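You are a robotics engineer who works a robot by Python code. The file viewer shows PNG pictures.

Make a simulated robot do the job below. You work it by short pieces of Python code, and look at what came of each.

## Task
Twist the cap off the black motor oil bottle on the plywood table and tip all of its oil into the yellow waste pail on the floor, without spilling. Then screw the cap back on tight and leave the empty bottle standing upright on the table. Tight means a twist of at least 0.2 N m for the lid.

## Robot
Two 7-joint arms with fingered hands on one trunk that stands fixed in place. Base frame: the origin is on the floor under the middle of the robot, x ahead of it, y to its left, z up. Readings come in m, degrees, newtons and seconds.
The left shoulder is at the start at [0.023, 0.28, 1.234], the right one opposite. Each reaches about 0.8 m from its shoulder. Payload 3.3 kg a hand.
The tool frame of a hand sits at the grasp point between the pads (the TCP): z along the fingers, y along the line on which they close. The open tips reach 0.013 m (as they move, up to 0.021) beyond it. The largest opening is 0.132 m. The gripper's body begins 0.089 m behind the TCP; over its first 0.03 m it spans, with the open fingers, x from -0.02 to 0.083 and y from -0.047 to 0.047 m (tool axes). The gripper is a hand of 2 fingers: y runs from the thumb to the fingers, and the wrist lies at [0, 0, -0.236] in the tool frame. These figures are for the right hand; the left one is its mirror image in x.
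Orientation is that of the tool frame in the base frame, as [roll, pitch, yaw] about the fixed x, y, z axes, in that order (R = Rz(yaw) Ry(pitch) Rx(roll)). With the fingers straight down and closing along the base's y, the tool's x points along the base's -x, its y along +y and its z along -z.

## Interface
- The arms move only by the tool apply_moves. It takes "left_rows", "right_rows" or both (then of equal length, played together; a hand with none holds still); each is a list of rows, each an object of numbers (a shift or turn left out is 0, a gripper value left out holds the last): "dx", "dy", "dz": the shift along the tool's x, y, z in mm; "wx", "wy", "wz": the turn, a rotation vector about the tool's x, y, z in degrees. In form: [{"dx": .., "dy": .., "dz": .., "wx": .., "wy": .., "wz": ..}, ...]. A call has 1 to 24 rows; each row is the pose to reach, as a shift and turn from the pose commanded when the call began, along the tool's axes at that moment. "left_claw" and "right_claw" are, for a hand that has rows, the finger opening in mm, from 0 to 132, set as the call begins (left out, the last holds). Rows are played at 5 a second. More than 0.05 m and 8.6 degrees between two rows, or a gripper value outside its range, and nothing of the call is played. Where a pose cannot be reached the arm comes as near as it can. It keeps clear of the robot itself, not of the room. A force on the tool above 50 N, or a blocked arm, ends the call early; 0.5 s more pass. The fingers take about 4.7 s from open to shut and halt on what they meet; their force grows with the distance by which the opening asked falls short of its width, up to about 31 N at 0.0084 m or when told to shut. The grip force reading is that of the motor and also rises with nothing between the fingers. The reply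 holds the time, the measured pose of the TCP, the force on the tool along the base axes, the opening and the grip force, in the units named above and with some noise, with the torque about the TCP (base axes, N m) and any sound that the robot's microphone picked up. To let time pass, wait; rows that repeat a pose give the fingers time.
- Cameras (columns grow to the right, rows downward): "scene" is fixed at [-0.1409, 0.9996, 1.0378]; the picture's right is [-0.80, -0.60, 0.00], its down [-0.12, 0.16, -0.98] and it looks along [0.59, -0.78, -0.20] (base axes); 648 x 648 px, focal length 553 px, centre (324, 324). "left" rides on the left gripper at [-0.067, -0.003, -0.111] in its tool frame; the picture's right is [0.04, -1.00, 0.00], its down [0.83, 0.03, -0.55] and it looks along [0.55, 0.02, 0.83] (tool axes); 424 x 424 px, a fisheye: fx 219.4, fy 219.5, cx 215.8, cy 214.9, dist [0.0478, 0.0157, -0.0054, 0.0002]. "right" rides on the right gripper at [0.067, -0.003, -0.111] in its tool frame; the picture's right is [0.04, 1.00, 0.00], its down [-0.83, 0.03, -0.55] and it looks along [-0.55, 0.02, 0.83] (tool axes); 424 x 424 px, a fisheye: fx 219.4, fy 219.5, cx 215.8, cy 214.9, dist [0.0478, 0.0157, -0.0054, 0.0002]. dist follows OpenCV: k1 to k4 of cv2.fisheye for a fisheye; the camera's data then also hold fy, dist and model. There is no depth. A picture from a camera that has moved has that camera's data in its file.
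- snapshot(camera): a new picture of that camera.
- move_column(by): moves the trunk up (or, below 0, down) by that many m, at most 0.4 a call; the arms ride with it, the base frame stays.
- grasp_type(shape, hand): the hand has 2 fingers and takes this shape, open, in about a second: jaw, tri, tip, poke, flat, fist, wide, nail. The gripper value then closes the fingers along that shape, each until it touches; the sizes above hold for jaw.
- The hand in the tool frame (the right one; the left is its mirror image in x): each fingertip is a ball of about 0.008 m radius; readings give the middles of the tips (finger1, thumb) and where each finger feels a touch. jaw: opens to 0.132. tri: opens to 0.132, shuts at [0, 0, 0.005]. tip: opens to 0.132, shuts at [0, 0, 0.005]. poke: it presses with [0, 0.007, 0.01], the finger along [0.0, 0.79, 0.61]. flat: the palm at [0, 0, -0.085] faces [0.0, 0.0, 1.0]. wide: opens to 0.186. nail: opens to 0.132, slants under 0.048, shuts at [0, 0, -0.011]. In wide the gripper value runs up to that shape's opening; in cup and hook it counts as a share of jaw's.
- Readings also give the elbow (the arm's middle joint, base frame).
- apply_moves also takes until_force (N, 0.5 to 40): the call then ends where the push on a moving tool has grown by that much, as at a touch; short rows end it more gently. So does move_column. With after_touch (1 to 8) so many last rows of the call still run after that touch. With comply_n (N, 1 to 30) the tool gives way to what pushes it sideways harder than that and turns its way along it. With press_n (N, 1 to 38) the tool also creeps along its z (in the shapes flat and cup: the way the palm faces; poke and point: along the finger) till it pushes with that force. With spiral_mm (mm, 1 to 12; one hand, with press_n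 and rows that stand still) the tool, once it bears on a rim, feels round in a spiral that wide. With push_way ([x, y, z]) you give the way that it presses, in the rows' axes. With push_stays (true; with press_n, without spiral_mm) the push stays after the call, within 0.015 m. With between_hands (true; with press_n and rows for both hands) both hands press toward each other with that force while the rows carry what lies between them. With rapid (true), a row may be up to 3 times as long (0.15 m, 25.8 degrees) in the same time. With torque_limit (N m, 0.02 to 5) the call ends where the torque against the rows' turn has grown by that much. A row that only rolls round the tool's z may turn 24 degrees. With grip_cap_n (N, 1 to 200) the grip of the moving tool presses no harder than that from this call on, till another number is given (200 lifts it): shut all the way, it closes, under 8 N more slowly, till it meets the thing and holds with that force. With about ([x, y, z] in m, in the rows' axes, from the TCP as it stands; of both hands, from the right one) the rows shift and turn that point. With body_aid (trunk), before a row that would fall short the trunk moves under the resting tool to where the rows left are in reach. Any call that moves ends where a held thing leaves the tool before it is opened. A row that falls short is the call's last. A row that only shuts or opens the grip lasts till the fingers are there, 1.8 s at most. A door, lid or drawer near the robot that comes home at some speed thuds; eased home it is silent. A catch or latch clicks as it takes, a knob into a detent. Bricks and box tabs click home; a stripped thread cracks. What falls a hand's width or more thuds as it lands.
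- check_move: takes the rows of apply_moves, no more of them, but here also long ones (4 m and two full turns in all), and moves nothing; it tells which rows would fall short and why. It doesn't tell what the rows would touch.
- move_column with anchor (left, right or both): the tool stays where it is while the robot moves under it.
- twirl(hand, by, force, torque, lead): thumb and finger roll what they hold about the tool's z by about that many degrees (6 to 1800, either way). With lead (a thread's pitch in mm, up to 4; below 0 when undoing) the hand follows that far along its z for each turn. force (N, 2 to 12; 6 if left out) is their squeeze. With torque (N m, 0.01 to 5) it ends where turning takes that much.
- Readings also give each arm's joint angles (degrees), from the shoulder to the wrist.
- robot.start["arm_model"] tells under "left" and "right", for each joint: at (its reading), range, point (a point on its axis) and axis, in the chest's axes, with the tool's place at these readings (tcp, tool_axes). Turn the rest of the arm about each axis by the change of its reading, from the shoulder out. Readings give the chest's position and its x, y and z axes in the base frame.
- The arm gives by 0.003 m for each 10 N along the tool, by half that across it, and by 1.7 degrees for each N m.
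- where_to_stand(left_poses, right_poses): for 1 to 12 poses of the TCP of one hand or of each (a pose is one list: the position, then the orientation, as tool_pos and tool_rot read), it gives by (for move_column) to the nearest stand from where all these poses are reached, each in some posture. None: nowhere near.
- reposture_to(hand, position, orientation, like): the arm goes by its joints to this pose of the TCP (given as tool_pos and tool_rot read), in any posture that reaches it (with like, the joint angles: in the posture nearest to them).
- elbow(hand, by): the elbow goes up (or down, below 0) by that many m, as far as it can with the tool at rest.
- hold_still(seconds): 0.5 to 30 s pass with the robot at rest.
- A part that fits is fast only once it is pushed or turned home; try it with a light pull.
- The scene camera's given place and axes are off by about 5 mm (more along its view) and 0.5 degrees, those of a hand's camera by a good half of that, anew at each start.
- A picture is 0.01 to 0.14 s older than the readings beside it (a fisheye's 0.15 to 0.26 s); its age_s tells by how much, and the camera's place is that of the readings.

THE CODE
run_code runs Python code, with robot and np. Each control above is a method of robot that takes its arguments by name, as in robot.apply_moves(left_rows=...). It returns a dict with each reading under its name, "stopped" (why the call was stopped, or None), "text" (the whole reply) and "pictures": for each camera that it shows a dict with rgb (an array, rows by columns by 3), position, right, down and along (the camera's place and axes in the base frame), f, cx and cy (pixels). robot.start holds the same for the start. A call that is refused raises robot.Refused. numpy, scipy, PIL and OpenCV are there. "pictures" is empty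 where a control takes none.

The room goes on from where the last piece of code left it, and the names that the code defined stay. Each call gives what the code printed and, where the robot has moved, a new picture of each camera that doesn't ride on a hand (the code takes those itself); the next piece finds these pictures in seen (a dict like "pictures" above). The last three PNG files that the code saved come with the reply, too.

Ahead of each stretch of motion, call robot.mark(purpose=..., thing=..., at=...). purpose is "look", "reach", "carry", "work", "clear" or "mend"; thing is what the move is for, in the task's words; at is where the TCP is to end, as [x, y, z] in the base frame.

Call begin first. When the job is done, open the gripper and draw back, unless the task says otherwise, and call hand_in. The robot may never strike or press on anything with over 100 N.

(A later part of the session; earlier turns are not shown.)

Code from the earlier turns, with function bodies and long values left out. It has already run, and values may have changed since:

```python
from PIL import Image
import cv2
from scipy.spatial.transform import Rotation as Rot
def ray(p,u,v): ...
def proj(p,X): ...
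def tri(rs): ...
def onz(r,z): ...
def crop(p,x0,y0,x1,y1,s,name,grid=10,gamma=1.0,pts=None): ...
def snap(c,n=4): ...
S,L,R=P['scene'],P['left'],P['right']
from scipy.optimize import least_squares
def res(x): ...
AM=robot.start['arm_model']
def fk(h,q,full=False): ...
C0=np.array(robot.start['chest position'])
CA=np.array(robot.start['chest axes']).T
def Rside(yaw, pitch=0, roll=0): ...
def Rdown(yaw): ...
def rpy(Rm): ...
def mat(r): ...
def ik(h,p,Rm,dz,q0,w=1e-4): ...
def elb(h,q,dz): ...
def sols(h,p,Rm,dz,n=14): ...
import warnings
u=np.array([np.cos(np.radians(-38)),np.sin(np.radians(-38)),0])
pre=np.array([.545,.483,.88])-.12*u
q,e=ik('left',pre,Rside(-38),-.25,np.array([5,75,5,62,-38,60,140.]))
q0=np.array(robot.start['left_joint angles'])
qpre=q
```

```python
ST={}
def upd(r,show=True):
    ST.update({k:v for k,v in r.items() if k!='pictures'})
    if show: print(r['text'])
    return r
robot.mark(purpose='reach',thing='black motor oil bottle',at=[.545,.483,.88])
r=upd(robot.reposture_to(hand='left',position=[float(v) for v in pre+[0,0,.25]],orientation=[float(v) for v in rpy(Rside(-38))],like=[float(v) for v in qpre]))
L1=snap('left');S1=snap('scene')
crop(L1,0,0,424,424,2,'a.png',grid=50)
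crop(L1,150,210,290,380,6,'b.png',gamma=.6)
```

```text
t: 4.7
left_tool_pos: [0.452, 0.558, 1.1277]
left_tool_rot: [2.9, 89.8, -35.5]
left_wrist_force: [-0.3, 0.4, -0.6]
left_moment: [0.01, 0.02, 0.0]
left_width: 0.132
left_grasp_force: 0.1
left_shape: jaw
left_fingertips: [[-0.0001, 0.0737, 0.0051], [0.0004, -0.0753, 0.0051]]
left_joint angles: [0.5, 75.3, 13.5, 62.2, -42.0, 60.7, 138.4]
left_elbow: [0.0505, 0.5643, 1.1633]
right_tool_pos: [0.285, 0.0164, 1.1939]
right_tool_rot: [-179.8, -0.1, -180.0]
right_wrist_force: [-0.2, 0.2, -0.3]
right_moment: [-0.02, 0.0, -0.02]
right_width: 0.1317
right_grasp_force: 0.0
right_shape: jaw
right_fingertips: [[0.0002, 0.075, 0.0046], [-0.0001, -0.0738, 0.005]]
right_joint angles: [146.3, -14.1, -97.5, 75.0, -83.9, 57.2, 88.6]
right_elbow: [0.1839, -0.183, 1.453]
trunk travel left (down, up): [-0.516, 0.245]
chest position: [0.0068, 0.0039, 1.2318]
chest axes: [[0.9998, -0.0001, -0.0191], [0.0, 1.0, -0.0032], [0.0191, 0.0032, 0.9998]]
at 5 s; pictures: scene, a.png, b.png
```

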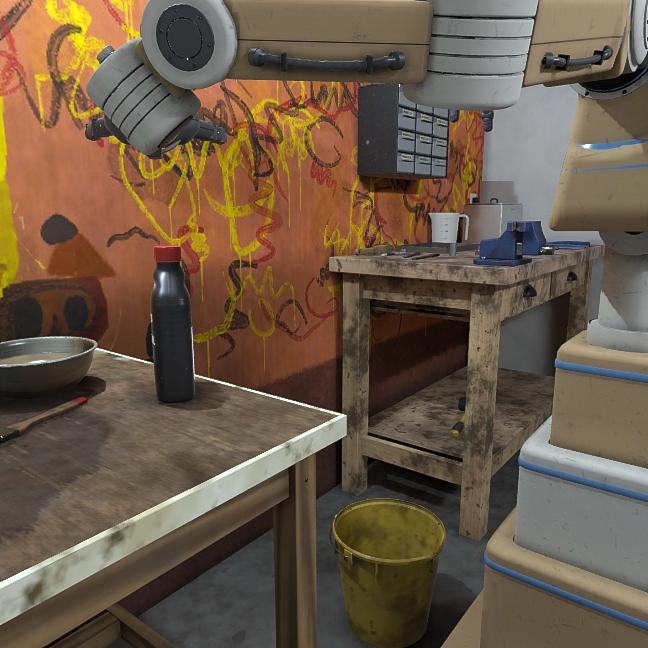

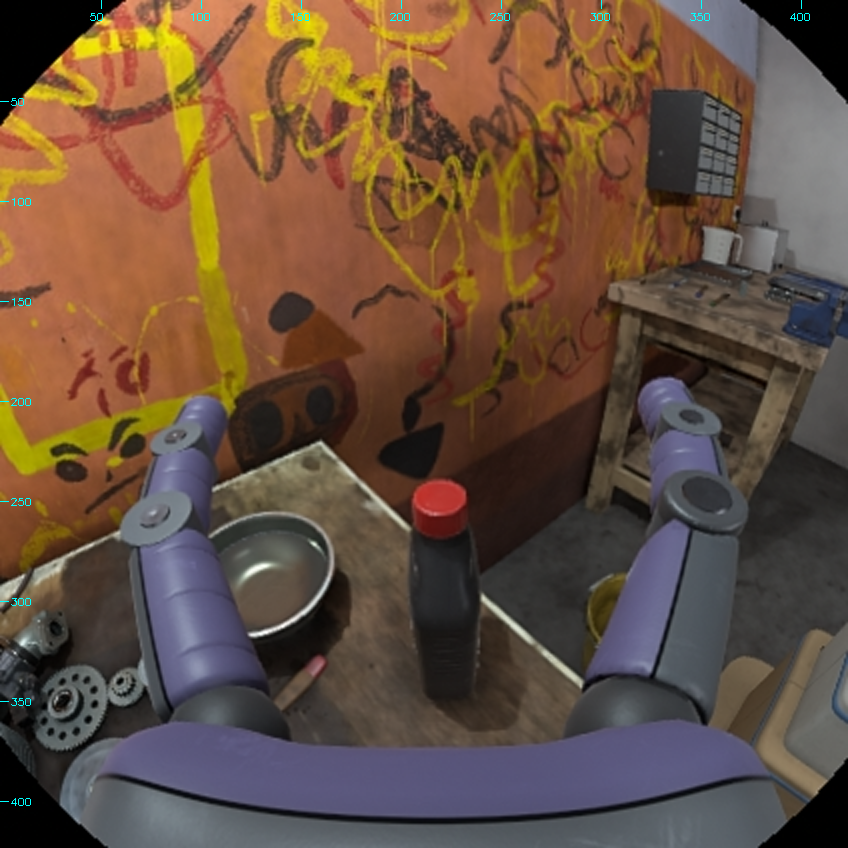

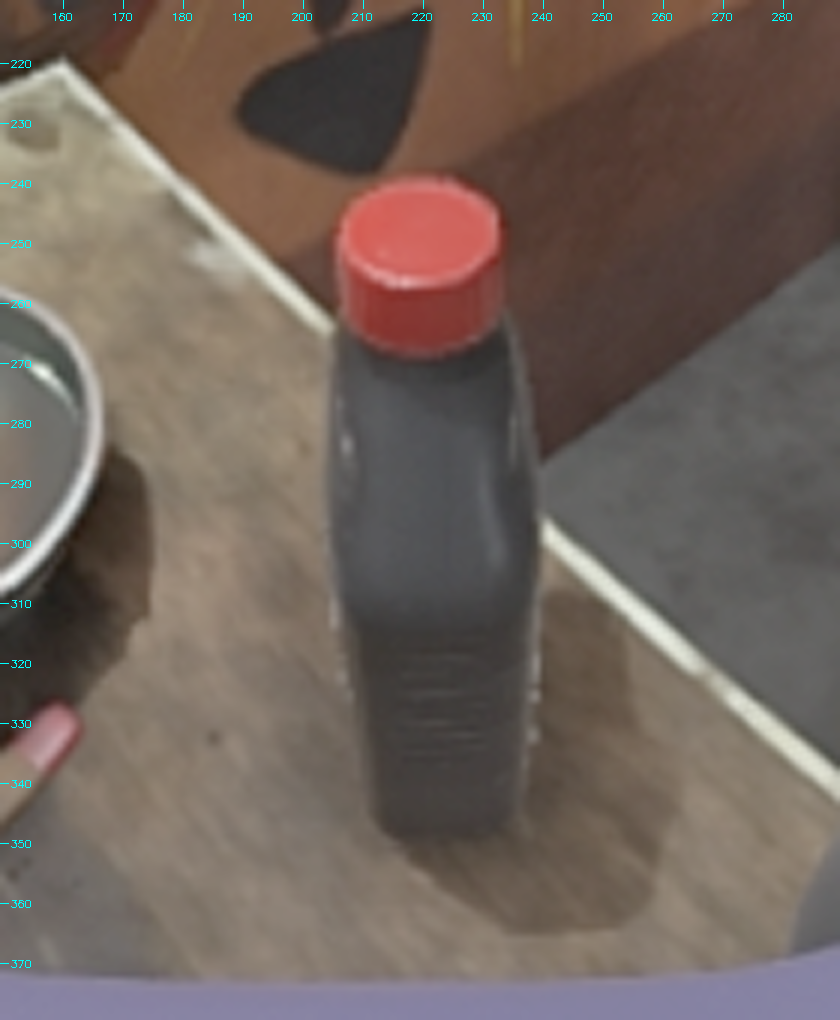

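```python
print('cap top',tri([ray(S,167,246),ray(R,392.3,258.6),ray(L1,219.3,248)]))
print('cap top',tri([ray(R,392.3,258.6),ray(L1,219.3,248)]))
print('cap top',tri([ray(S,167,246),ray(L1,219.3,248)]))
print('far table corner',tri([ray(R,296,297.5),ray(L1,160,219.5)]))
print('brush tip',tri([ray(S,88,399),ray(L1,161,328)]))
for z in(.75,.755,.76): print('near bottom',onz(ray(L1,223.5,349),z),onz(ray(S,176,402),z))
for z in(.9,.91): print('shoulder near',onz(ray(L1,222,313),z), onz(ray(L1,204.3,298),z),onz(ray(L1,239.3,298),z))
print('cap w',onz(ray(L1,205.6,249),.985),onz(ray(L1,233.2,248),.985))
def circ(c,ax,r,n=48):
    ax=np.array(ax,float);ax/=np.linalg.norm(ax); a=np.cross(ax,[1,0.1,0]);a/=np.linalg.norm(a);b=np.cross(ax,a)
    t=np.linspace(0,2*np.pi,n,endpoint=False); return np.array(c)+r*(np.outer(np.cos(t),a)+np.outer(np.sin(t),b))
# rectify the label face seen by the first hand pictures
n_=np.array([-u[1],u[0],0])
def rect(p,o,a,b,ra,rb,s=4000):
    A,B=np.meshgrid(np.arange(ra[0],ra[1],1/s),np.arange(rb[1],rb[0],-1/s))
    X=o+A.reshape(-1,1)*a+B.reshape(-1,1)*b; uv=proj(p,X).astype(np.float32)
    im=cv2.remap(p['rgb'],uv[:,0].reshape(A.shape),uv[:,1].reshape(A.shape),cv2.INTER_CUBIC)
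    im=(255*(im/255.)**.65).astype(np.uint8)
    for x in np.arange(np.ceil(ra[0]*50)/50,ra[1],.02):
        X=int((x-ra[0])*s);cv2.line(im,(X,0),(X,im.shape[0]),(0,160,160),1);cv2.putText(im,'%d'%round(x*1000),(X+2,12),0,.4,(0,255,255))
    for y in np.arange(np.ceil(rb[0]*50)/50,rb[1],.02):
        Y=int((rb[1]-y)*s);cv2.line(im,(0,Y),(im.shape[1],Y),(0,160,160),1);cv2.putText(im,'%d'%round(y*1000),(2,Y-2),0,.4,(0,255,255))
    return im
o=np.array([.545,.48,0])-.03*n_
Image.fromarray(np.hstack([rect(p,o,u,np.array([0,0,1.]),(-.09,.09),(.73,1.0),3000) for p in(L,R)])).save('a.png')
```

```text
cap top (array([0.545 , 0.4838, 0.986 ]), [0.003525287997726821, 0.0005583539981818713, 0.0037138446077780397])
cap top (array([0.547 , 0.4861, 0.9853]), [0.001337059424959278, 0.0013370594249592597])
cap top (array([0.5464, 0.4828, 0.9855]), [0.0035644396422030568, 0.00356443964220306])
far table corner (array([1.0032, 0.4018, 0.7604]), [0.0004638125117625929, 0.00046381251176315645])
brush tip (array([0.6184, 0.5896, 0.763 ]), [0.006322722978608755, 0.006322722978608761])
near bottom [0.5087 0.5159 0.75  ] [0.5257 0.4938 0.75  ]
near bottom [0.5071 0.5171 0.755 ] [0.5141 0.5026 0.755 ]
near bottom [0.5055 0.5184 0.76  ] [0.5026 0.5113 0.76  ]
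shoulder near [0.5063 0.5179 0.9   ] [0.546  0.5219 0.9   ] [0.5099 0.4794 0.9   ]
shoulder near [0.5015 0.5216 0.91  ] [0.5398 0.5254 0.91  ] [0.505  0.4844 0.91  ]
cap w [0.5601 0.5013 0.985 ] [0.5361 0.4705 0.985 ]
at 5 s; pictures: a.png
```

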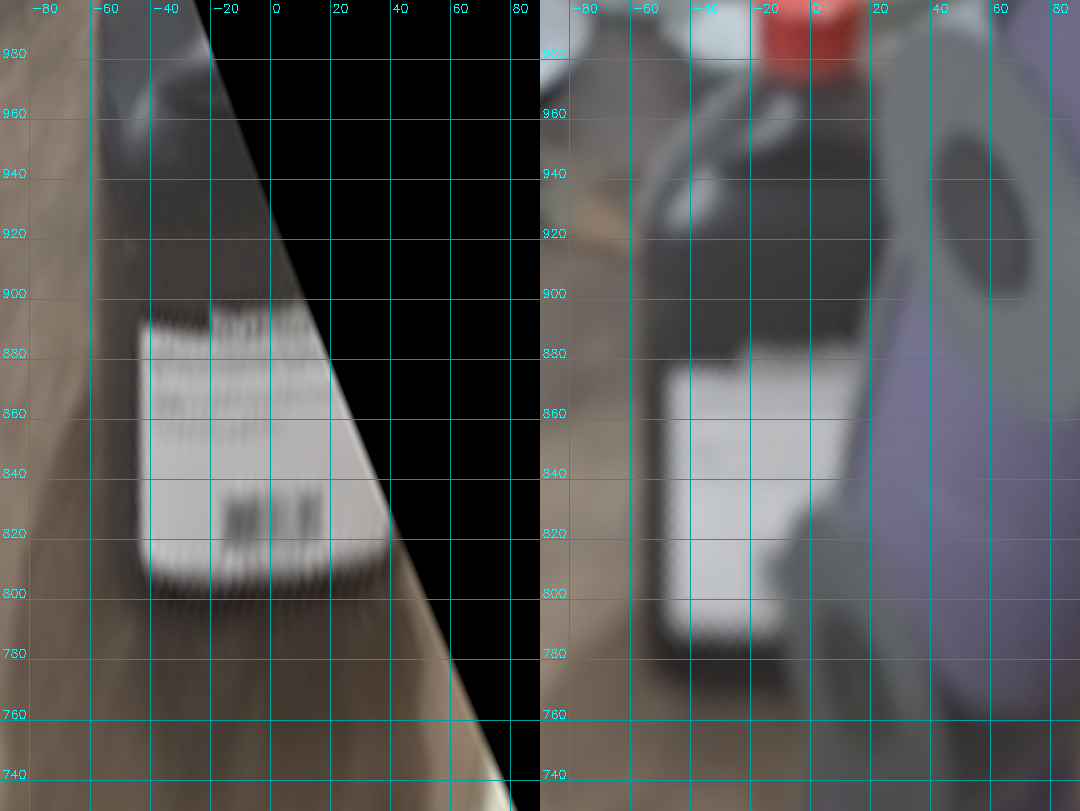

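```python
robot.mark(purpose='reach',thing='black motor oil bottle',at=[.548,.486,.878])
r=upd(robot.move_column(by=-.25))
L2=snap('left')
crop(L2,0,0,424,424,2,'a.png',grid=50)
crop(L2,165,10,275,180,6,'b.png',gamma=.6)
print({k:v for k,v in L2.items() if k!='rgb'})
```

```text
t: 8.2
left_tool_pos: [0.4522, 0.5587, 0.8778]
left_tool_rot: [18.2, 89.8, -19.8]
left_wrist_force: [-0.5, 0.6, 0.3]
left_moment: [-0.01, -0.02, 0.01]
left_width: 0.132
left_grasp_force: 0.0
left_shape: jaw
left_fingertips: [[-0.0001, 0.0737, 0.0051], [0.0004, -0.0753, 0.0051]]
left_joint angles: [13.8, 71.4, 24.1, 55.3, -72.6, 53.3, 116.5]
left_elbow: [0.0817, 0.5609, 0.9033]
right_tool_pos: [0.2839, 0.0163, 0.9442]
right_tool_rot: [-179.9, 0.0, -180.0]
right_wrist_force: [1.0, -0.4, 0.1]
right_moment: [-0.01, -0.01, -0.02]
right_width: 0.1317
right_grasp_force: 0.0
right_shape: jaw
right_fingertips: [[0.0002, 0.075, 0.0046], [-0.0001, -0.0738, 0.005]]
right_joint angles: [153.0, -12.1, -92.0, 80.9, -83.6, 55.5, 95.3]
right_elbow: [0.2086, -0.192, 1.2137]
trunk travel left (down, up): [-0.266, 0.495]
chest position: [0.0304, 0.0032, 0.9849]
chest axes: [[0.9909, -0.0004, -0.1345], [0.0, 1.0, -0.0031], [0.1345, 0.0031, 0.9909]]
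{'position': array([0.3628, 0.6244, 0.9455]), 'right': array([-0.6155, -0.7868, -0.0441]), 'down': array([-0.4112,  0.3685, -0.8337]), 'along': array([ 0.6723, -0.4951, -0.5504]), 'f': 219.4, 'cx': 215.8, 'cy': 214.9, 'fy': 219.5, 'dist': array([ 0.0478,  0.0157, -0.0054,  0.0002]), 'model': 'fisheye', 'age_s': 0.207}
at 8 s; pictures: scene, a.png, b.png
```

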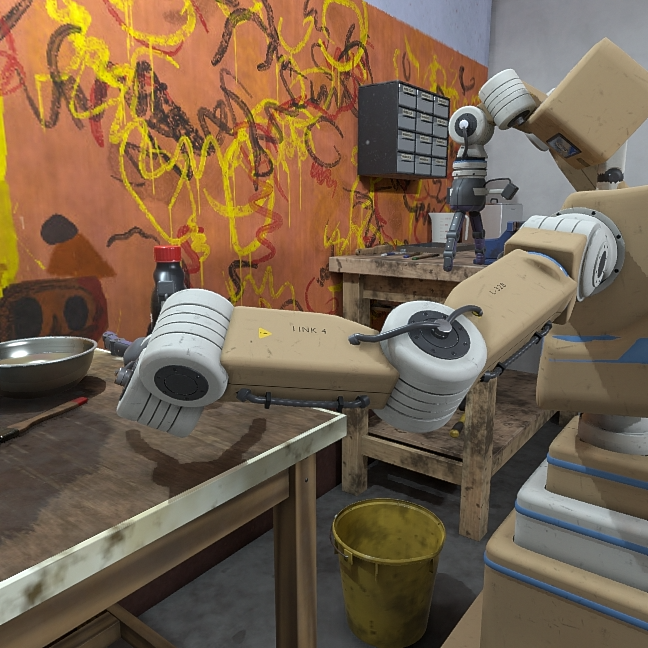

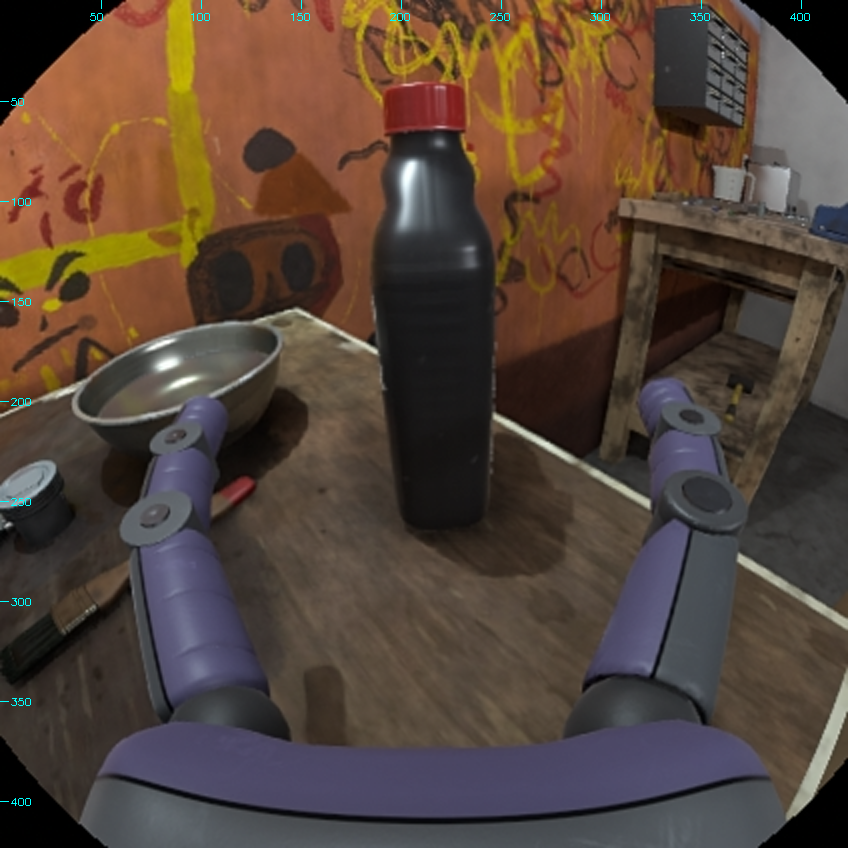

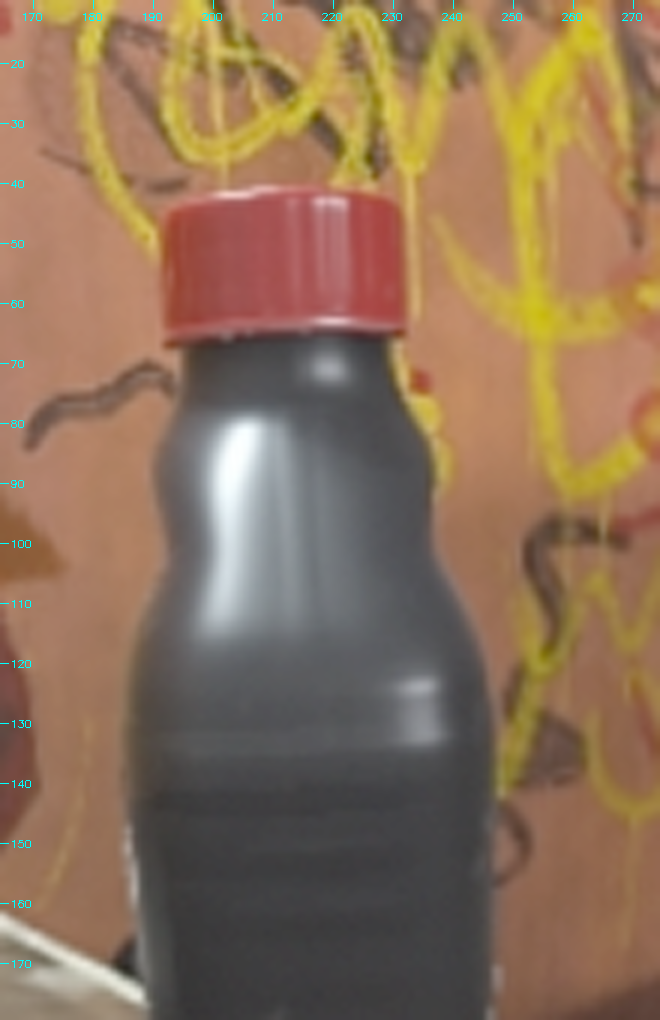

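```python
from scipy.spatial import ConvexHull
def redcontour(p,box,thr=.5,s=4):
    x0,y0,x1,y1=box
    a=cv2.resize(p['rgb'][y0:y1,x0:x1].astype(np.float32),None,fx=s,fy=s,interpolation=cv2.INTER_CUBIC)
    m=((a[...,1]/(a[...,0]+1)<thr)&(a[...,0]>55)).astype(np.uint8)
    m=cv2.morphologyEx(m,cv2.MORPH_CLOSE,np.ones((4*s+1,4*s+1),np.uint8))
    c=max(cv2.findContours(m,cv2.RETR_EXTERNAL,cv2.CHAIN_APPROX_NONE)[0],key=cv2.contourArea)[:,0].astype(float)
    return (c+.5)/s-.5+[x0,y0]
DIRS=np.array([[np.cos(t),np.sin(t)] for t in np.linspace(0,2*np.pi,48,endpoint=False)])
def cyl(top,ax,r,h): 
    ax=np.array(ax,float); return np.vstack([circ(top,ax,r,64),circ(np.array(top)-ax*h,ax,r,64)])
c1=redcontour(L1,(195,230,245,280),.42); c2=redcontour(L2,(180,30,245,75),.40)
def res(x):
    X=cyl(x[:3],[0,0,1],x[3],x[4])
    return np.concatenate([(proj(p,X)@DIRS.T).max(0)-(c@DIRS.T).max(0) for p,c in((L1,c1),(L2,c2))])
f=least_squares(res,[.548,.486,.985,.02,.023]);print(f.x,np.abs(f.fun).max())
CAP0=f.x
crop(L2,175,25,250,85,10,'a.png',pts=proj(L2,cyl(f.x[:3],[0,0,1],f.x[3],f.x[4])))
print('near bottom',tri([ray(L1,223.5,349),ray(L2,222,264)]))
print('far corner',tri([ray(L1,160,219.5),ray(L2,148.5,154)]))
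print('shoulder',tri([ray(L1,222,313),ray(L2,216,133.5)]))
def pose(h): return np.array(ST[h+'_tool_pos']),mat(ST[h+'_tool_rot'])
p,Rm=pose('left')
print(proj(L2,p+np.array(ST['left_fingertips'])@Rm.T))
crop(L2,70,170,370,240,4,'b.png',gamma=.7,pts=proj(L2,p+np.array(ST['left_fingertips'])@Rm.T))
def chest(): return np.array(ST['chest position']),np.array(ST['chest axes']).T
C0,CA=chest()
CMD={'left':pose('left'),'right':pose('right')}
def rows(h,poses,base=None):
    p0,R0=base if base is not None else CMD[h]; out=[]
    for p,Rm in poses:
        d=R0.T@(np.array(p)-p0)*1000; w=Rot.from_matrix(R0.T@Rm).as_rotvec(degrees=True)
        out.append(dict(zip(('dx','dy','dz','wx','wy','wz'),[float(v) for v in np.r_[d,w]])))
    return out
def ease(n,k=1.):
    t=np.arange(1,n+1)/n; return (1-k)*t+k*(.5-.5*np.cos(np.pi*t))
def lerp(a,b,s):
    w=Rot.from_matrix(a[1].T@b[1]).as_rotvec()
    return np.array(a[0])+(np.array(b[0])-a[0])*s, a[1]@Rot.from_rotvec(w*s).as_matrix()
def line(a,b,n,k=.8): return [lerp(a,b,s) for s in ease(n,k)]
G=(np.array([CAP0[0],CAP0[1],.878]),Rside(-37.6))
print(robot.check_move(left_rows=rows('left',line(CMD['left'],G,8)))['text'])
```

```text
[0.5489 0.4831 0.9847 0.0194 0.0203] 2.594789291646407
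near bottom (array([0.5045, 0.517 , 0.7599]), [0.0016982529579361116, 0.0016982529579360407])
far corner (array([1.0146, 0.3964, 0.7529]), [0.0014441254025394246, 0.0014441254025395456])
shoulder (array([0.5018, 0.5195, 0.9075]), [0.0014886368316582783, 0.0014886368316582904])
[[104.9838 207.7656]
 [329.9842 200.019 ]]
every row is in reach
left fingertips at the last pose, as now bent (base frame): [[0.596, 0.537, 0.88], [0.505, 0.419, 0.88]]
at 8 s; pictures: scene, a.png, b.png
```

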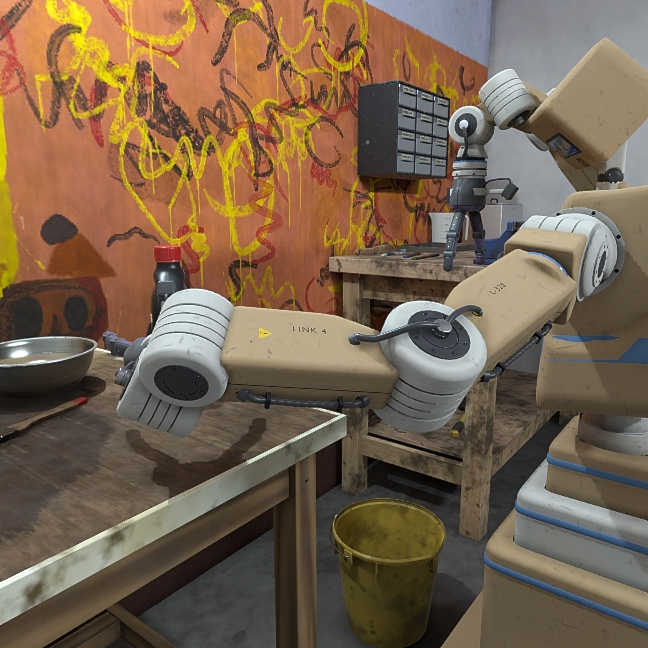

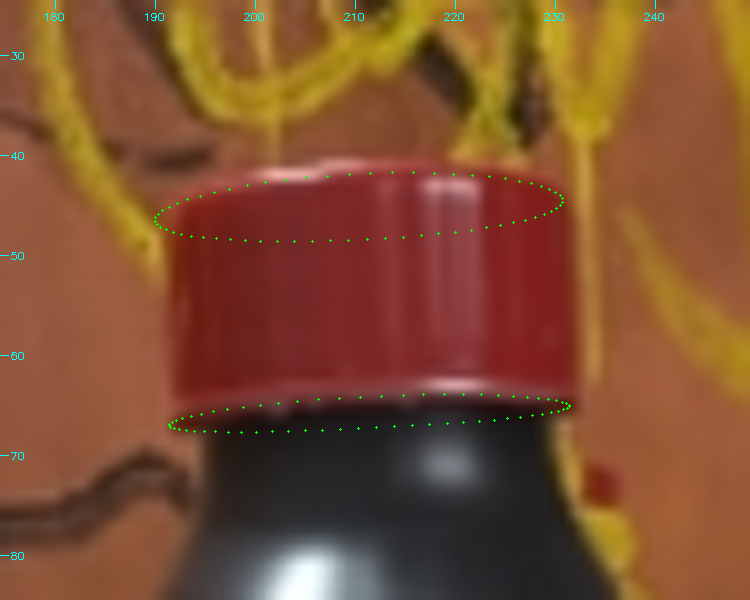

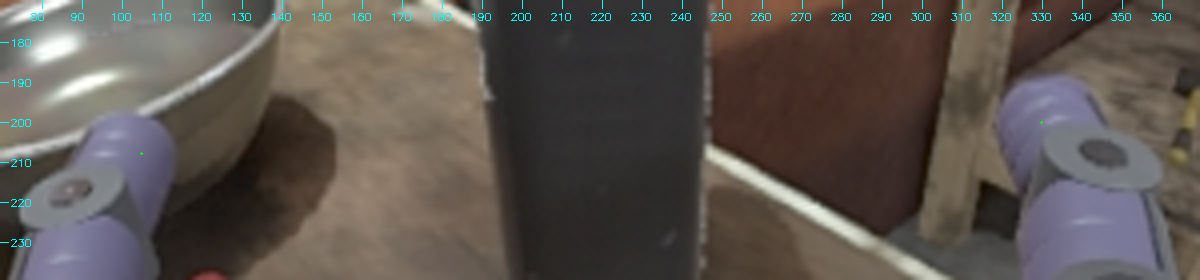

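```python
def mv(left=None,right=None,show=True,**kw):
    a={}
    if left is not None: a['left_rows']=rows('left',left)
    if right is not None: a['right_rows']=rows('right',right)
    r=upd(robot.apply_moves(**a,**kw),show)
    for h,ps in(('left',left),('right',right)):
        if ps is not None: CMD[h]=ps[-1] if not r['stopped'] else pose(h)
    if r['stopped']: print('STOPPED',r['stopped'])
    return r
robot.mark(purpose='reach',thing='black motor oil bottle',at=[float(v) for v in G[0]])
r=mv(left=line(CMD['left'],G,8),left_claw=95,show=False)
print(pose('left'),ST['left_wrist_force'])
if not r['stopped']:
    L3=snap('left',2)
    r=mv(left=[G]*3,left_claw=0)
    L4=snap('left')
    crop(L3,0,0,424,424,2,'a.png',grid=50);crop(L4,0,0,424,424,2,'b.png',grid=50)
```

```text
(array([0.5474, 0.4826, 0.88  ]), array([[ 0.0007,  0.6129,  0.7902],
       [-0.0016,  0.7902, -0.6129],
       [-1.    , -0.0008,  0.0016]])) [-0.4, -0.1, -0.6]
t: 13.7
left_tool_pos: [0.5464, 0.4817, 0.8789]
left_tool_rot: [-33.3, 89.8, -71.0]
left_wrist_force: [1.3, -0.8, -0.4]
left_mean force: [0.14, 0.14, -0.02]
left_moment: [-0.02, -0.03, 0.03]
left_width: 0.0515
left_grasp_force: 31.8
left_shape: jaw
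left_fingertips: [[0.0, 0.0348, 0.0051], [-0.0001, -0.0311, 0.0036]]
left_touch: [[0.0002, 0.0312, 0.0048], [-0.0001, -0.0275, 0.0028]]
left_joint angles: [32.1, 59.8, 10.9, 67.5, -60.1, 34.5, 129.5]
left_elbow: [0.1333, 0.5342, 0.8683]
right_tool_pos: [0.2835, 0.0163, 0.9437]
right_tool_rot: [-179.8, -0.1, -180.0]
right_wrist_force: [-0.2, 0.0, -0.1]
right_mean force: [0.09, -0.02, -0.01]
right_moment: [0.01, 0.01, 0.04]
right_width: 0.1317
right_grasp_force: 0.1
right_shape: jaw
right_fingertips: [[0.0002, 0.075, 0.0046], [-0.0001, -0.0738, 0.005]]
right_joint angles: [153.1, -12.1, -91.9, 80.9, -83.7, 55.5, 95.4]
right_elbow: [0.2043, -0.1908, 1.2112]
left joints allow a turn about the tool's z of: [350.0, -60.0]
trunk travel left (down, up): [-0.266, 0.495]
chest position: [0.0315, 0.0025, 0.9836]
chest axes: [[0.9908, -0.0004, -0.1354], [0.0, 1.0, -0.0028], [0.1354, 0.0027, 0.9908]]
at 14 s; pictures: scene, a.png, b.png
```

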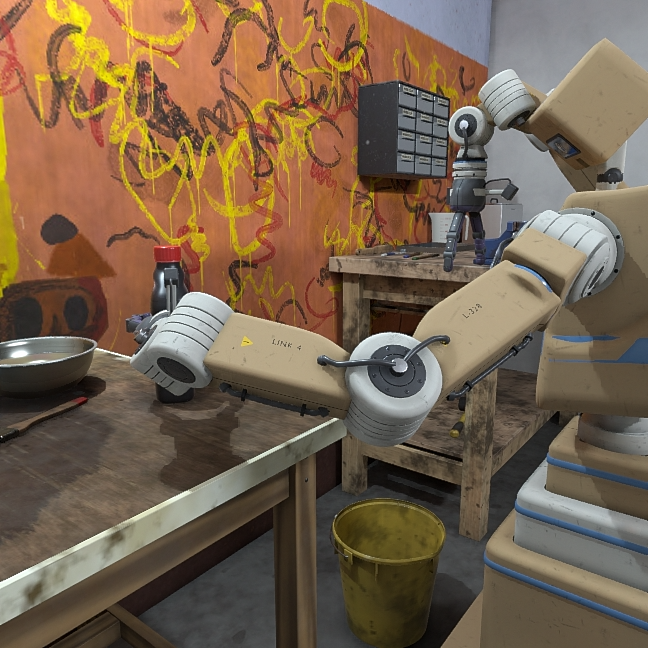

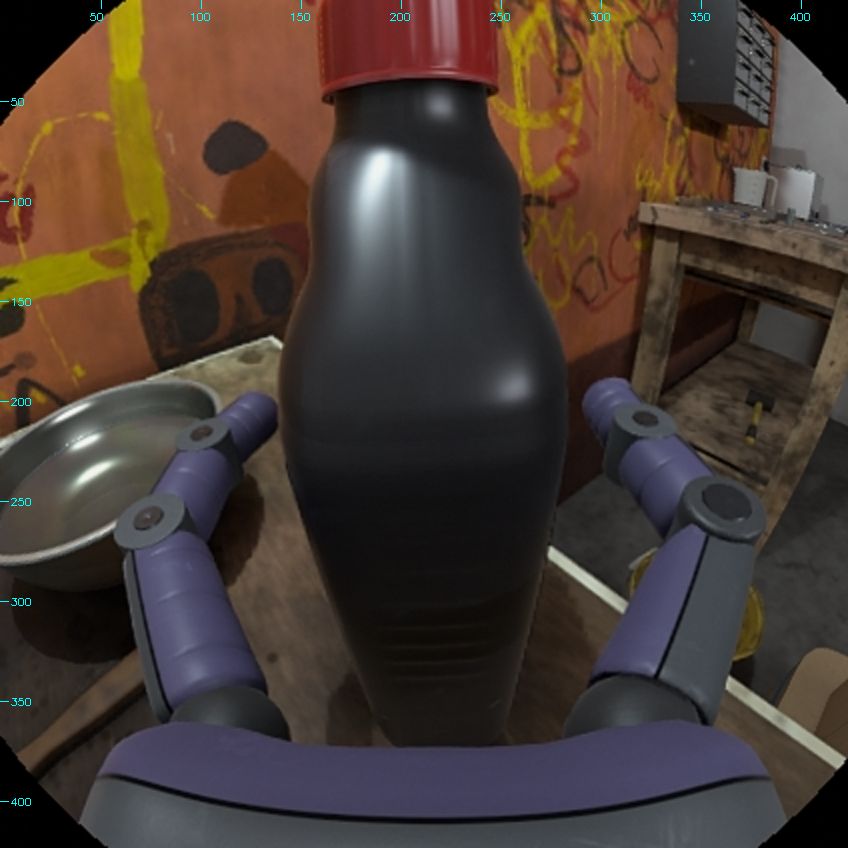

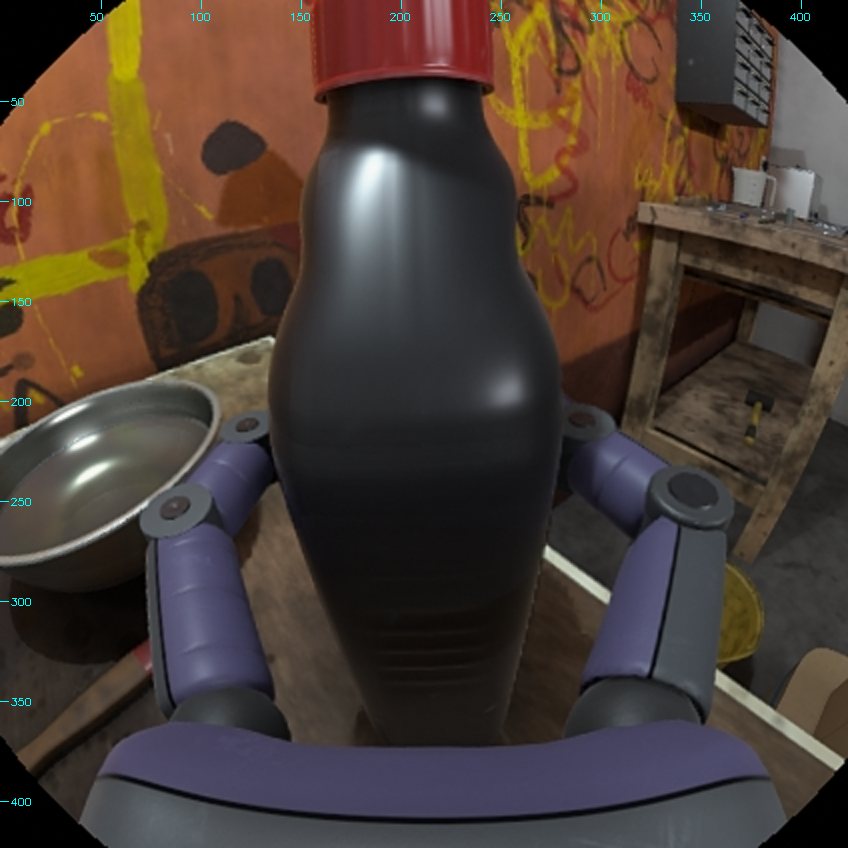

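```python
GRASP=pose('left'); 
robot.mark(purpose='carry',thing='black motor oil bottle',at=[.535,.465,.93])
r=mv(left=[(G[0]+[-.014*s*s,-.018*s*s,.05*s],G[1]) for s in ease(6)])
L5=snap('left');crop(L5,0,0,424,424,2,'a.png',grid=50)
def feel(n=10):
    rs=[robot.snapshot(camera='scene') for _ in range(n)]
    return {k:np.mean([r[k] for r in rs],0).round(3) for k in rs[0] if k.endswith('wrist_force') or k.endswith('moment') or k=='t'}
print(robot.snapshot(camera='scene').keys())
print(feel())
```

```text
t: 15.3
left_tool_pos: [0.533, 0.4636, 0.9291]
left_tool_rot: [-123.7, 89.9, -161.3]
left_wrist_force: [-0.2, 0.2, -3.0]
left_moment: [-0.01, -0.01, -0.02]
left_width: 0.0515
left_grasp_force: 30.7
left_shape: jaw
left_fingertips: [[0.0, 0.0348, 0.0051], [0.0003, -0.0313, 0.0042]]
left_touch: [[0.0003, 0.0309, 0.0039], [0.0002, -0.026, 0.0039]]
left_joint angles: [29.0, 59.2, 22.0, 80.5, -63.1, 26.6, 139.7]
left_elbow: [0.1241, 0.5354, 0.8634]
right_tool_pos: [0.2822, 0.016, 0.9446]
right_tool_rot: [-179.8, -0.1, -180.0]
right_wrist_force: [0.7, 0.1, 0.9]
right_moment: [-0.03, -0.04, 0.01]
right_width: 0.1317
right_grasp_force: 0.0
right_shape: jaw
right_fingertips: [[0.0002, 0.075, 0.0046], [-0.0001, -0.0738, 0.005]]
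right_joint angles: [153.0, -12.1, -91.9, 81.0, -83.7, 55.5, 95.4]
right_elbow: [0.2043, -0.1908, 1.2112]
left joints allow a turn about the tool's z of: [350.0, -40.0]
trunk travel left (down, up): [-0.266, 0.495]
chest position: [0.0316, 0.0027, 0.9836]
chest axes: [[0.9908, -0.0004, -0.1355], [0.0, 1.0, -0.003], [0.1355, 0.003, 0.9908]]
dict_keys(['stopped', 'text', 'taken', 'pictures'])
{}
at 15 s; pictures: scene, a.png
```

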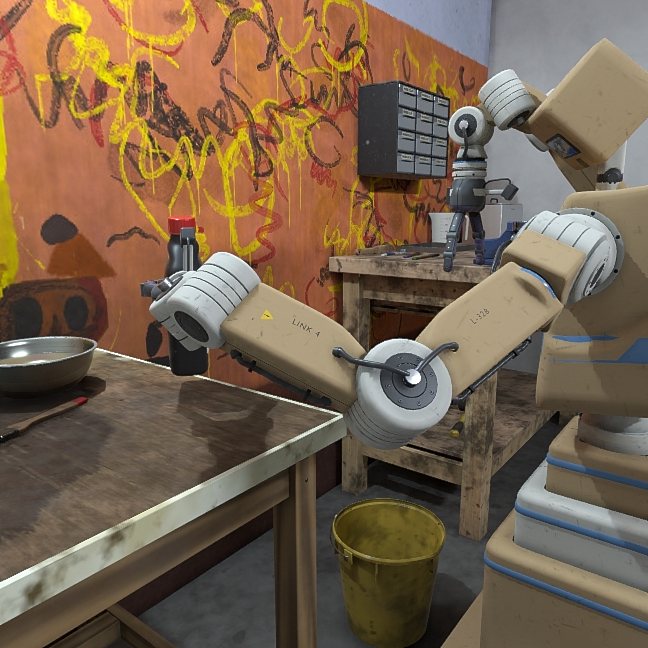

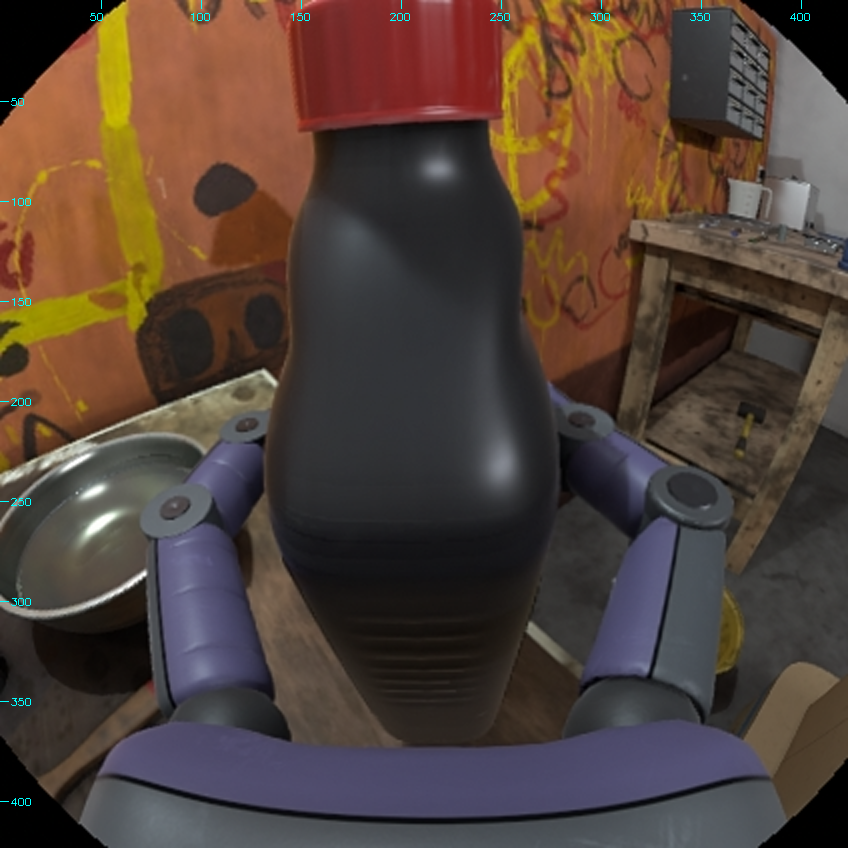

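```python
def two(ps,box,s,name,gamma=.55,ptss=None,grid=10):
    ims=[]
    for i,p in enumerate(ps):
        crop(p,*box,s,'/tmp/t.png',gamma=gamma,grid=grid,pts=None if ptss is None else ptss[i]); ims.append(np.array(Image.open('/tmp/t.png')))
    Image.fromarray(np.hstack(ims)).save(name)
two([L4,L5],(135,0,265,110),5,'a.png')
two([L4,L5],(150,200,280,385),5,'b.png',gamma=.4)
S5=snap('scene');crop(S5,130,200,240,390,6,'c.png',gamma=.6)
```

```text
at 15 s; pictures: t.png, b.png, c.png
```

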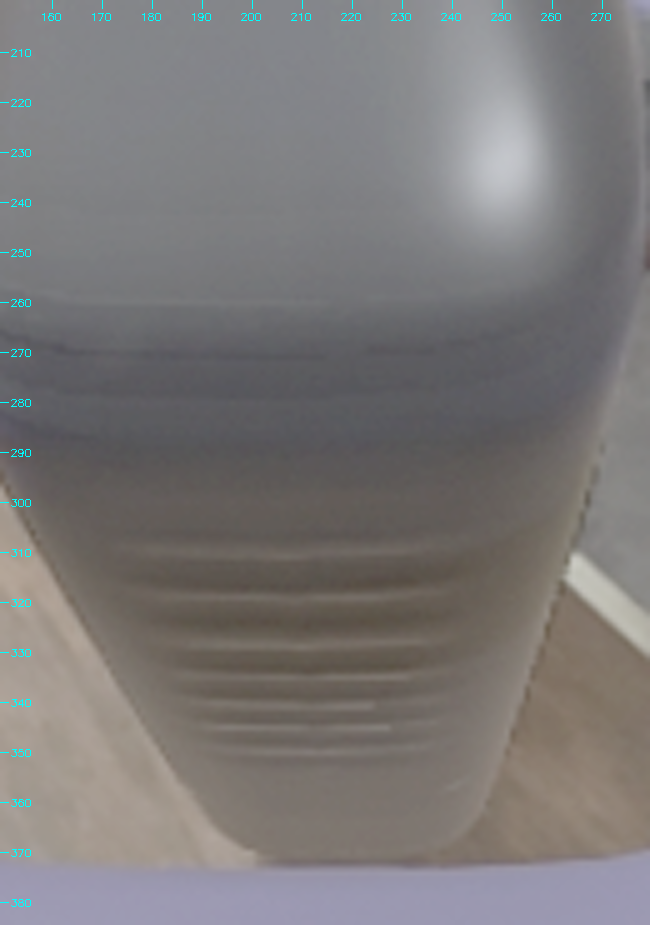

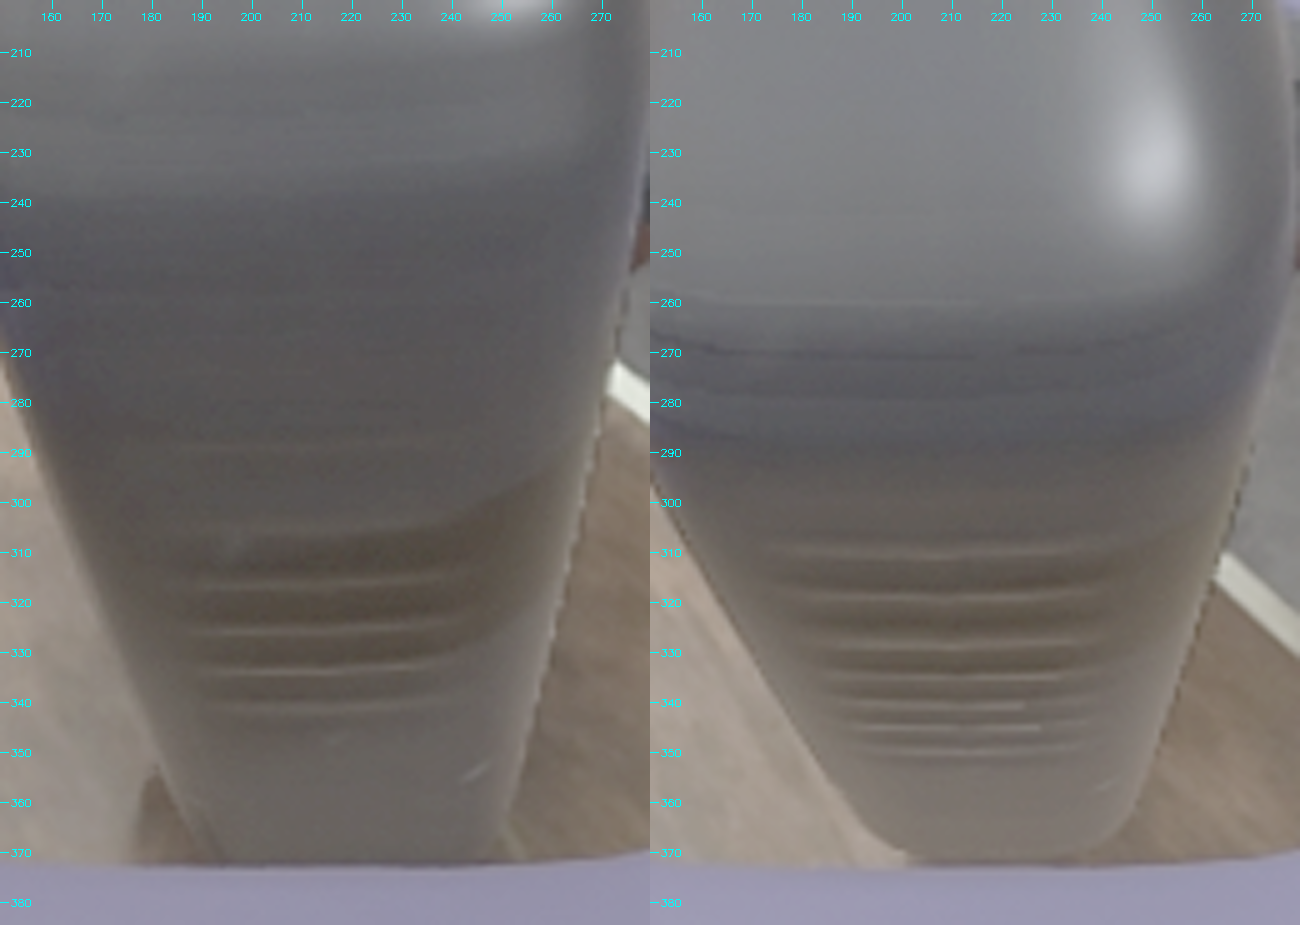

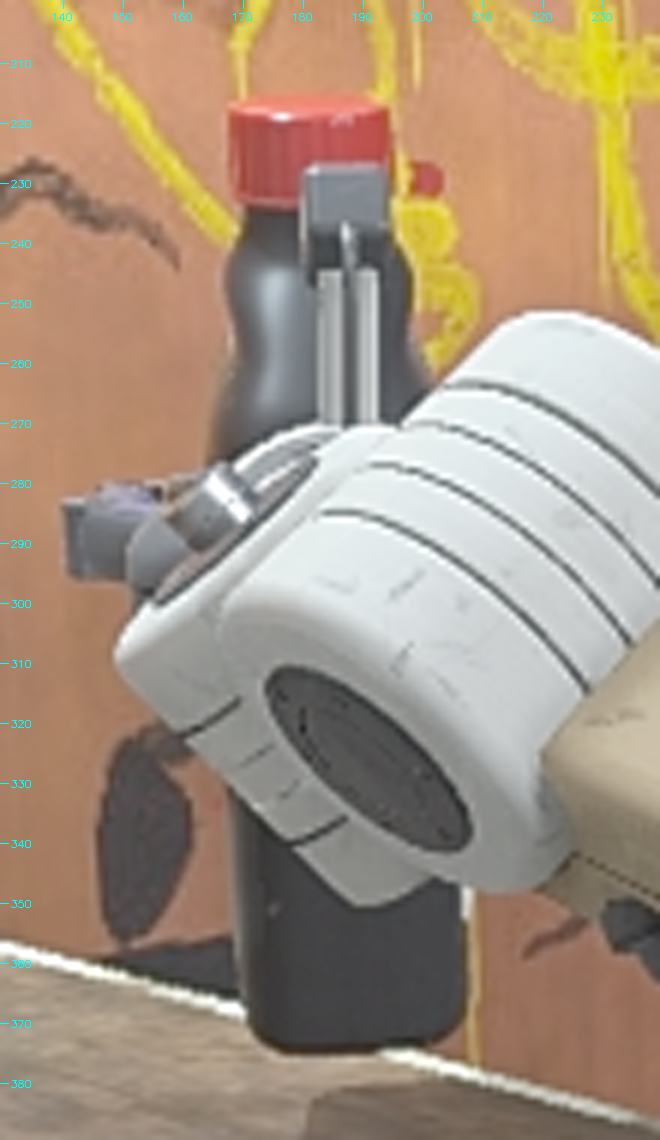

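```python
import os
def crop_a(p,x0,y0,x1,y1,s,grid=10,gamma=1.0,pts=None):
    a=p['rgb'][y0:y1,x0:x1]
    if gamma!=1: a=(255*(a/255.)**gamma).astype(np.uint8)
    a=cv2.resize(a,None,fx=s,fy=s,interpolation=cv2.INTER_CUBIC).copy()
    if grid:
        for x in range((x0//grid+1)*grid,x1,grid):
            X=int((x-x0+.5)*s); cv2.line(a,(X,0),(X,8),(0,255,255),1); cv2.putText(a,str(x),(X-12,20),0,.35,(0,255,255))
        for y in range((y0//grid+1)*grid,y1,grid):
            Y=int((y-y0+.5)*s); cv2.line(a,(0,Y),(8,Y),(0,255,255),1); cv2.putText(a,str(y),(10,Y+4),0,.35,(0,255,255))
    if pts is not None:
        for u_,v_ in pts: cv2.circle(a,(int((u_-x0+.5)*s),int((v_-y0+.5)*s)),1,(0,255,0),-1)
    return a
def two(ps,box,s,name,gamma=.55,ptss=None,grid=10):
    Image.fromarray(np.hstack([crop_a(p,*box,s,gamma=gamma,grid=grid,pts=None if ptss is None else ptss[i]) for i,p in enumerate(ps)])).save(name)
def intool(pic,ps):
    p,Rm=ps; q=dict(pic); q['position']=Rm.T@(pic['position']-p)
    for k in('right','down','along'): q[k]=Rm.T@pic[k]
    return q
LT=intool(L5,pose('left'));print({k:LT[k] for k in('position','right','down','along')})
def capc(cam,a,b,r=.0198):
    o,d1=ray(cam,*a);_,d2=ray(cam,*b); h=np.arccos(d1@d2)/2; d=d1+d2;d/=np.linalg.norm(d); return o+d*r/np.sin(h)
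print('L3',capc(LT,(160.7,47),(249.3,43)),'L4',capc(LT,(157.2,47),(247,43)),'L5',capc(LT,(149.3,64),(251,58)))
print('L2',capc(L2,(191.8,66),(232.3,64)))
two([L4,L5],(135,0,265,110),5,'a.png')
L6=snap('left',2);print(np.abs(L6['rgb'].astype(int)-L5['rgb']).mean())
```

```text
{'position': array([-0.068 , -0.0027, -0.1128]), 'right': array([ 0.0387, -0.9992, -0.0003]), 'down': array([ 0.8326,  0.0325, -0.553 ]), 'along': array([0.5526, 0.0211, 0.8332])}
L3 [-0.0874  0.0014 -0.0024] L4 [-0.0872  0.0026 -0.0039] L5 [-0.0785  0.003  -0.0177]
L2 [0.5505 0.4811 0.9657]
0.6406694998220007
at 15 s; pictures: a.png
```

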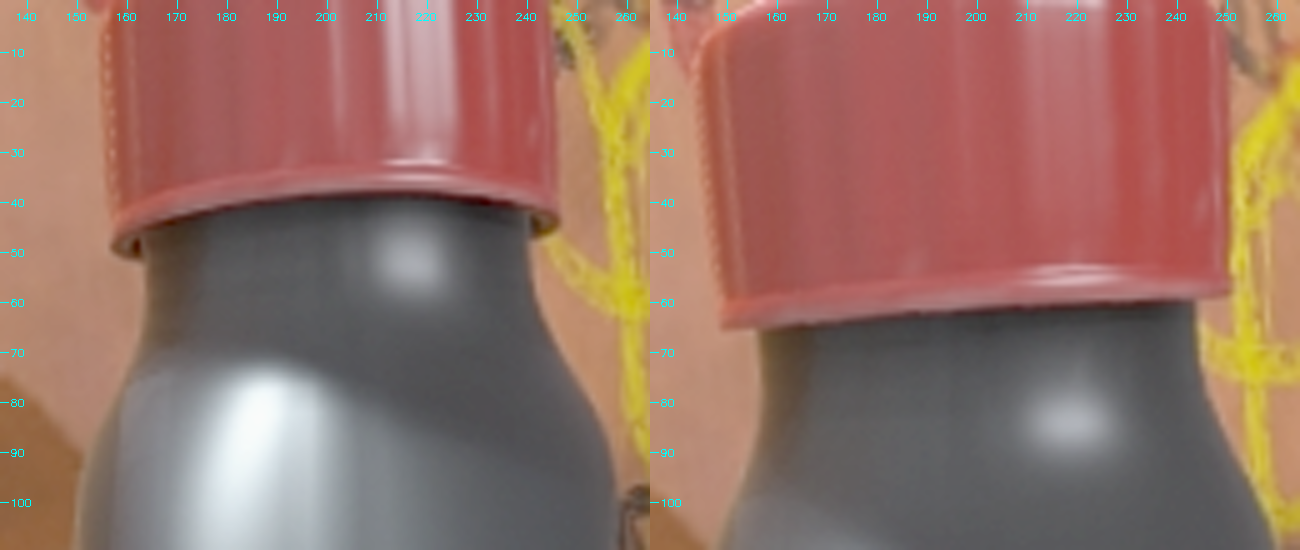

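```python
r=upd(robot.hold_still(seconds=1.5))
L6=snap('left');two([L5,L6],(135,0,265,110),5,'a.png')
```

```text
t: 16.8
left_tool_pos: [0.533, 0.4638, 0.929]
left_tool_rot: [-103.8, 89.9, -141.4]
left_wrist_force: [0.5, -0.2, -2.8]
left_mean force: [0.25, -0.16, -2.66]
left_moment: [0.02, 0.05, -0.05]
left_width: 0.0515
left_grasp_force: 30.9
left_shape: jaw
left_fingertips: [[0.0, 0.0348, 0.0051], [0.0003, -0.0313, 0.0042]]
left_touch: [[-0.0004, 0.0318, 0.0041], [-0.0004, -0.0256, 0.0033]]
left_joint angles: [29.1, 59.2, 22.0, 80.4, -63.1, 26.7, 139.7]
left_elbow: [0.1241, 0.5354, 0.8634]
right_tool_pos: [0.2821, 0.0159, 0.9447]
right_tool_rot: [-179.8, -0.1, -180.0]
right_wrist_force: [1.0, 0.2, 1.0]
right_mean force: [0.03, -0.11, -0.04]
right_moment: [-0.01, 0.0, 0.0]
right_width: 0.1317
right_grasp_force: 0.2
right_shape: jaw
right_fingertips: [[0.0002, 0.075, 0.0046], [-0.0001, -0.0738, 0.005]]
right_joint angles: [153.0, -12.1, -91.8, 81.0, -83.7, 55.5, 95.4]
right_elbow: [0.2063, -0.194, 1.2095]
trunk travel left (down, up): [-0.266, 0.495]
chest position: [0.0316, 0.0028, 0.9836]
chest axes: [[0.9908, -0.0004, -0.1355], [0.0, 1.0, -0.003], [0.1355, 0.003, 0.9908]]
at 17 s; pictures: scene, a.png
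```

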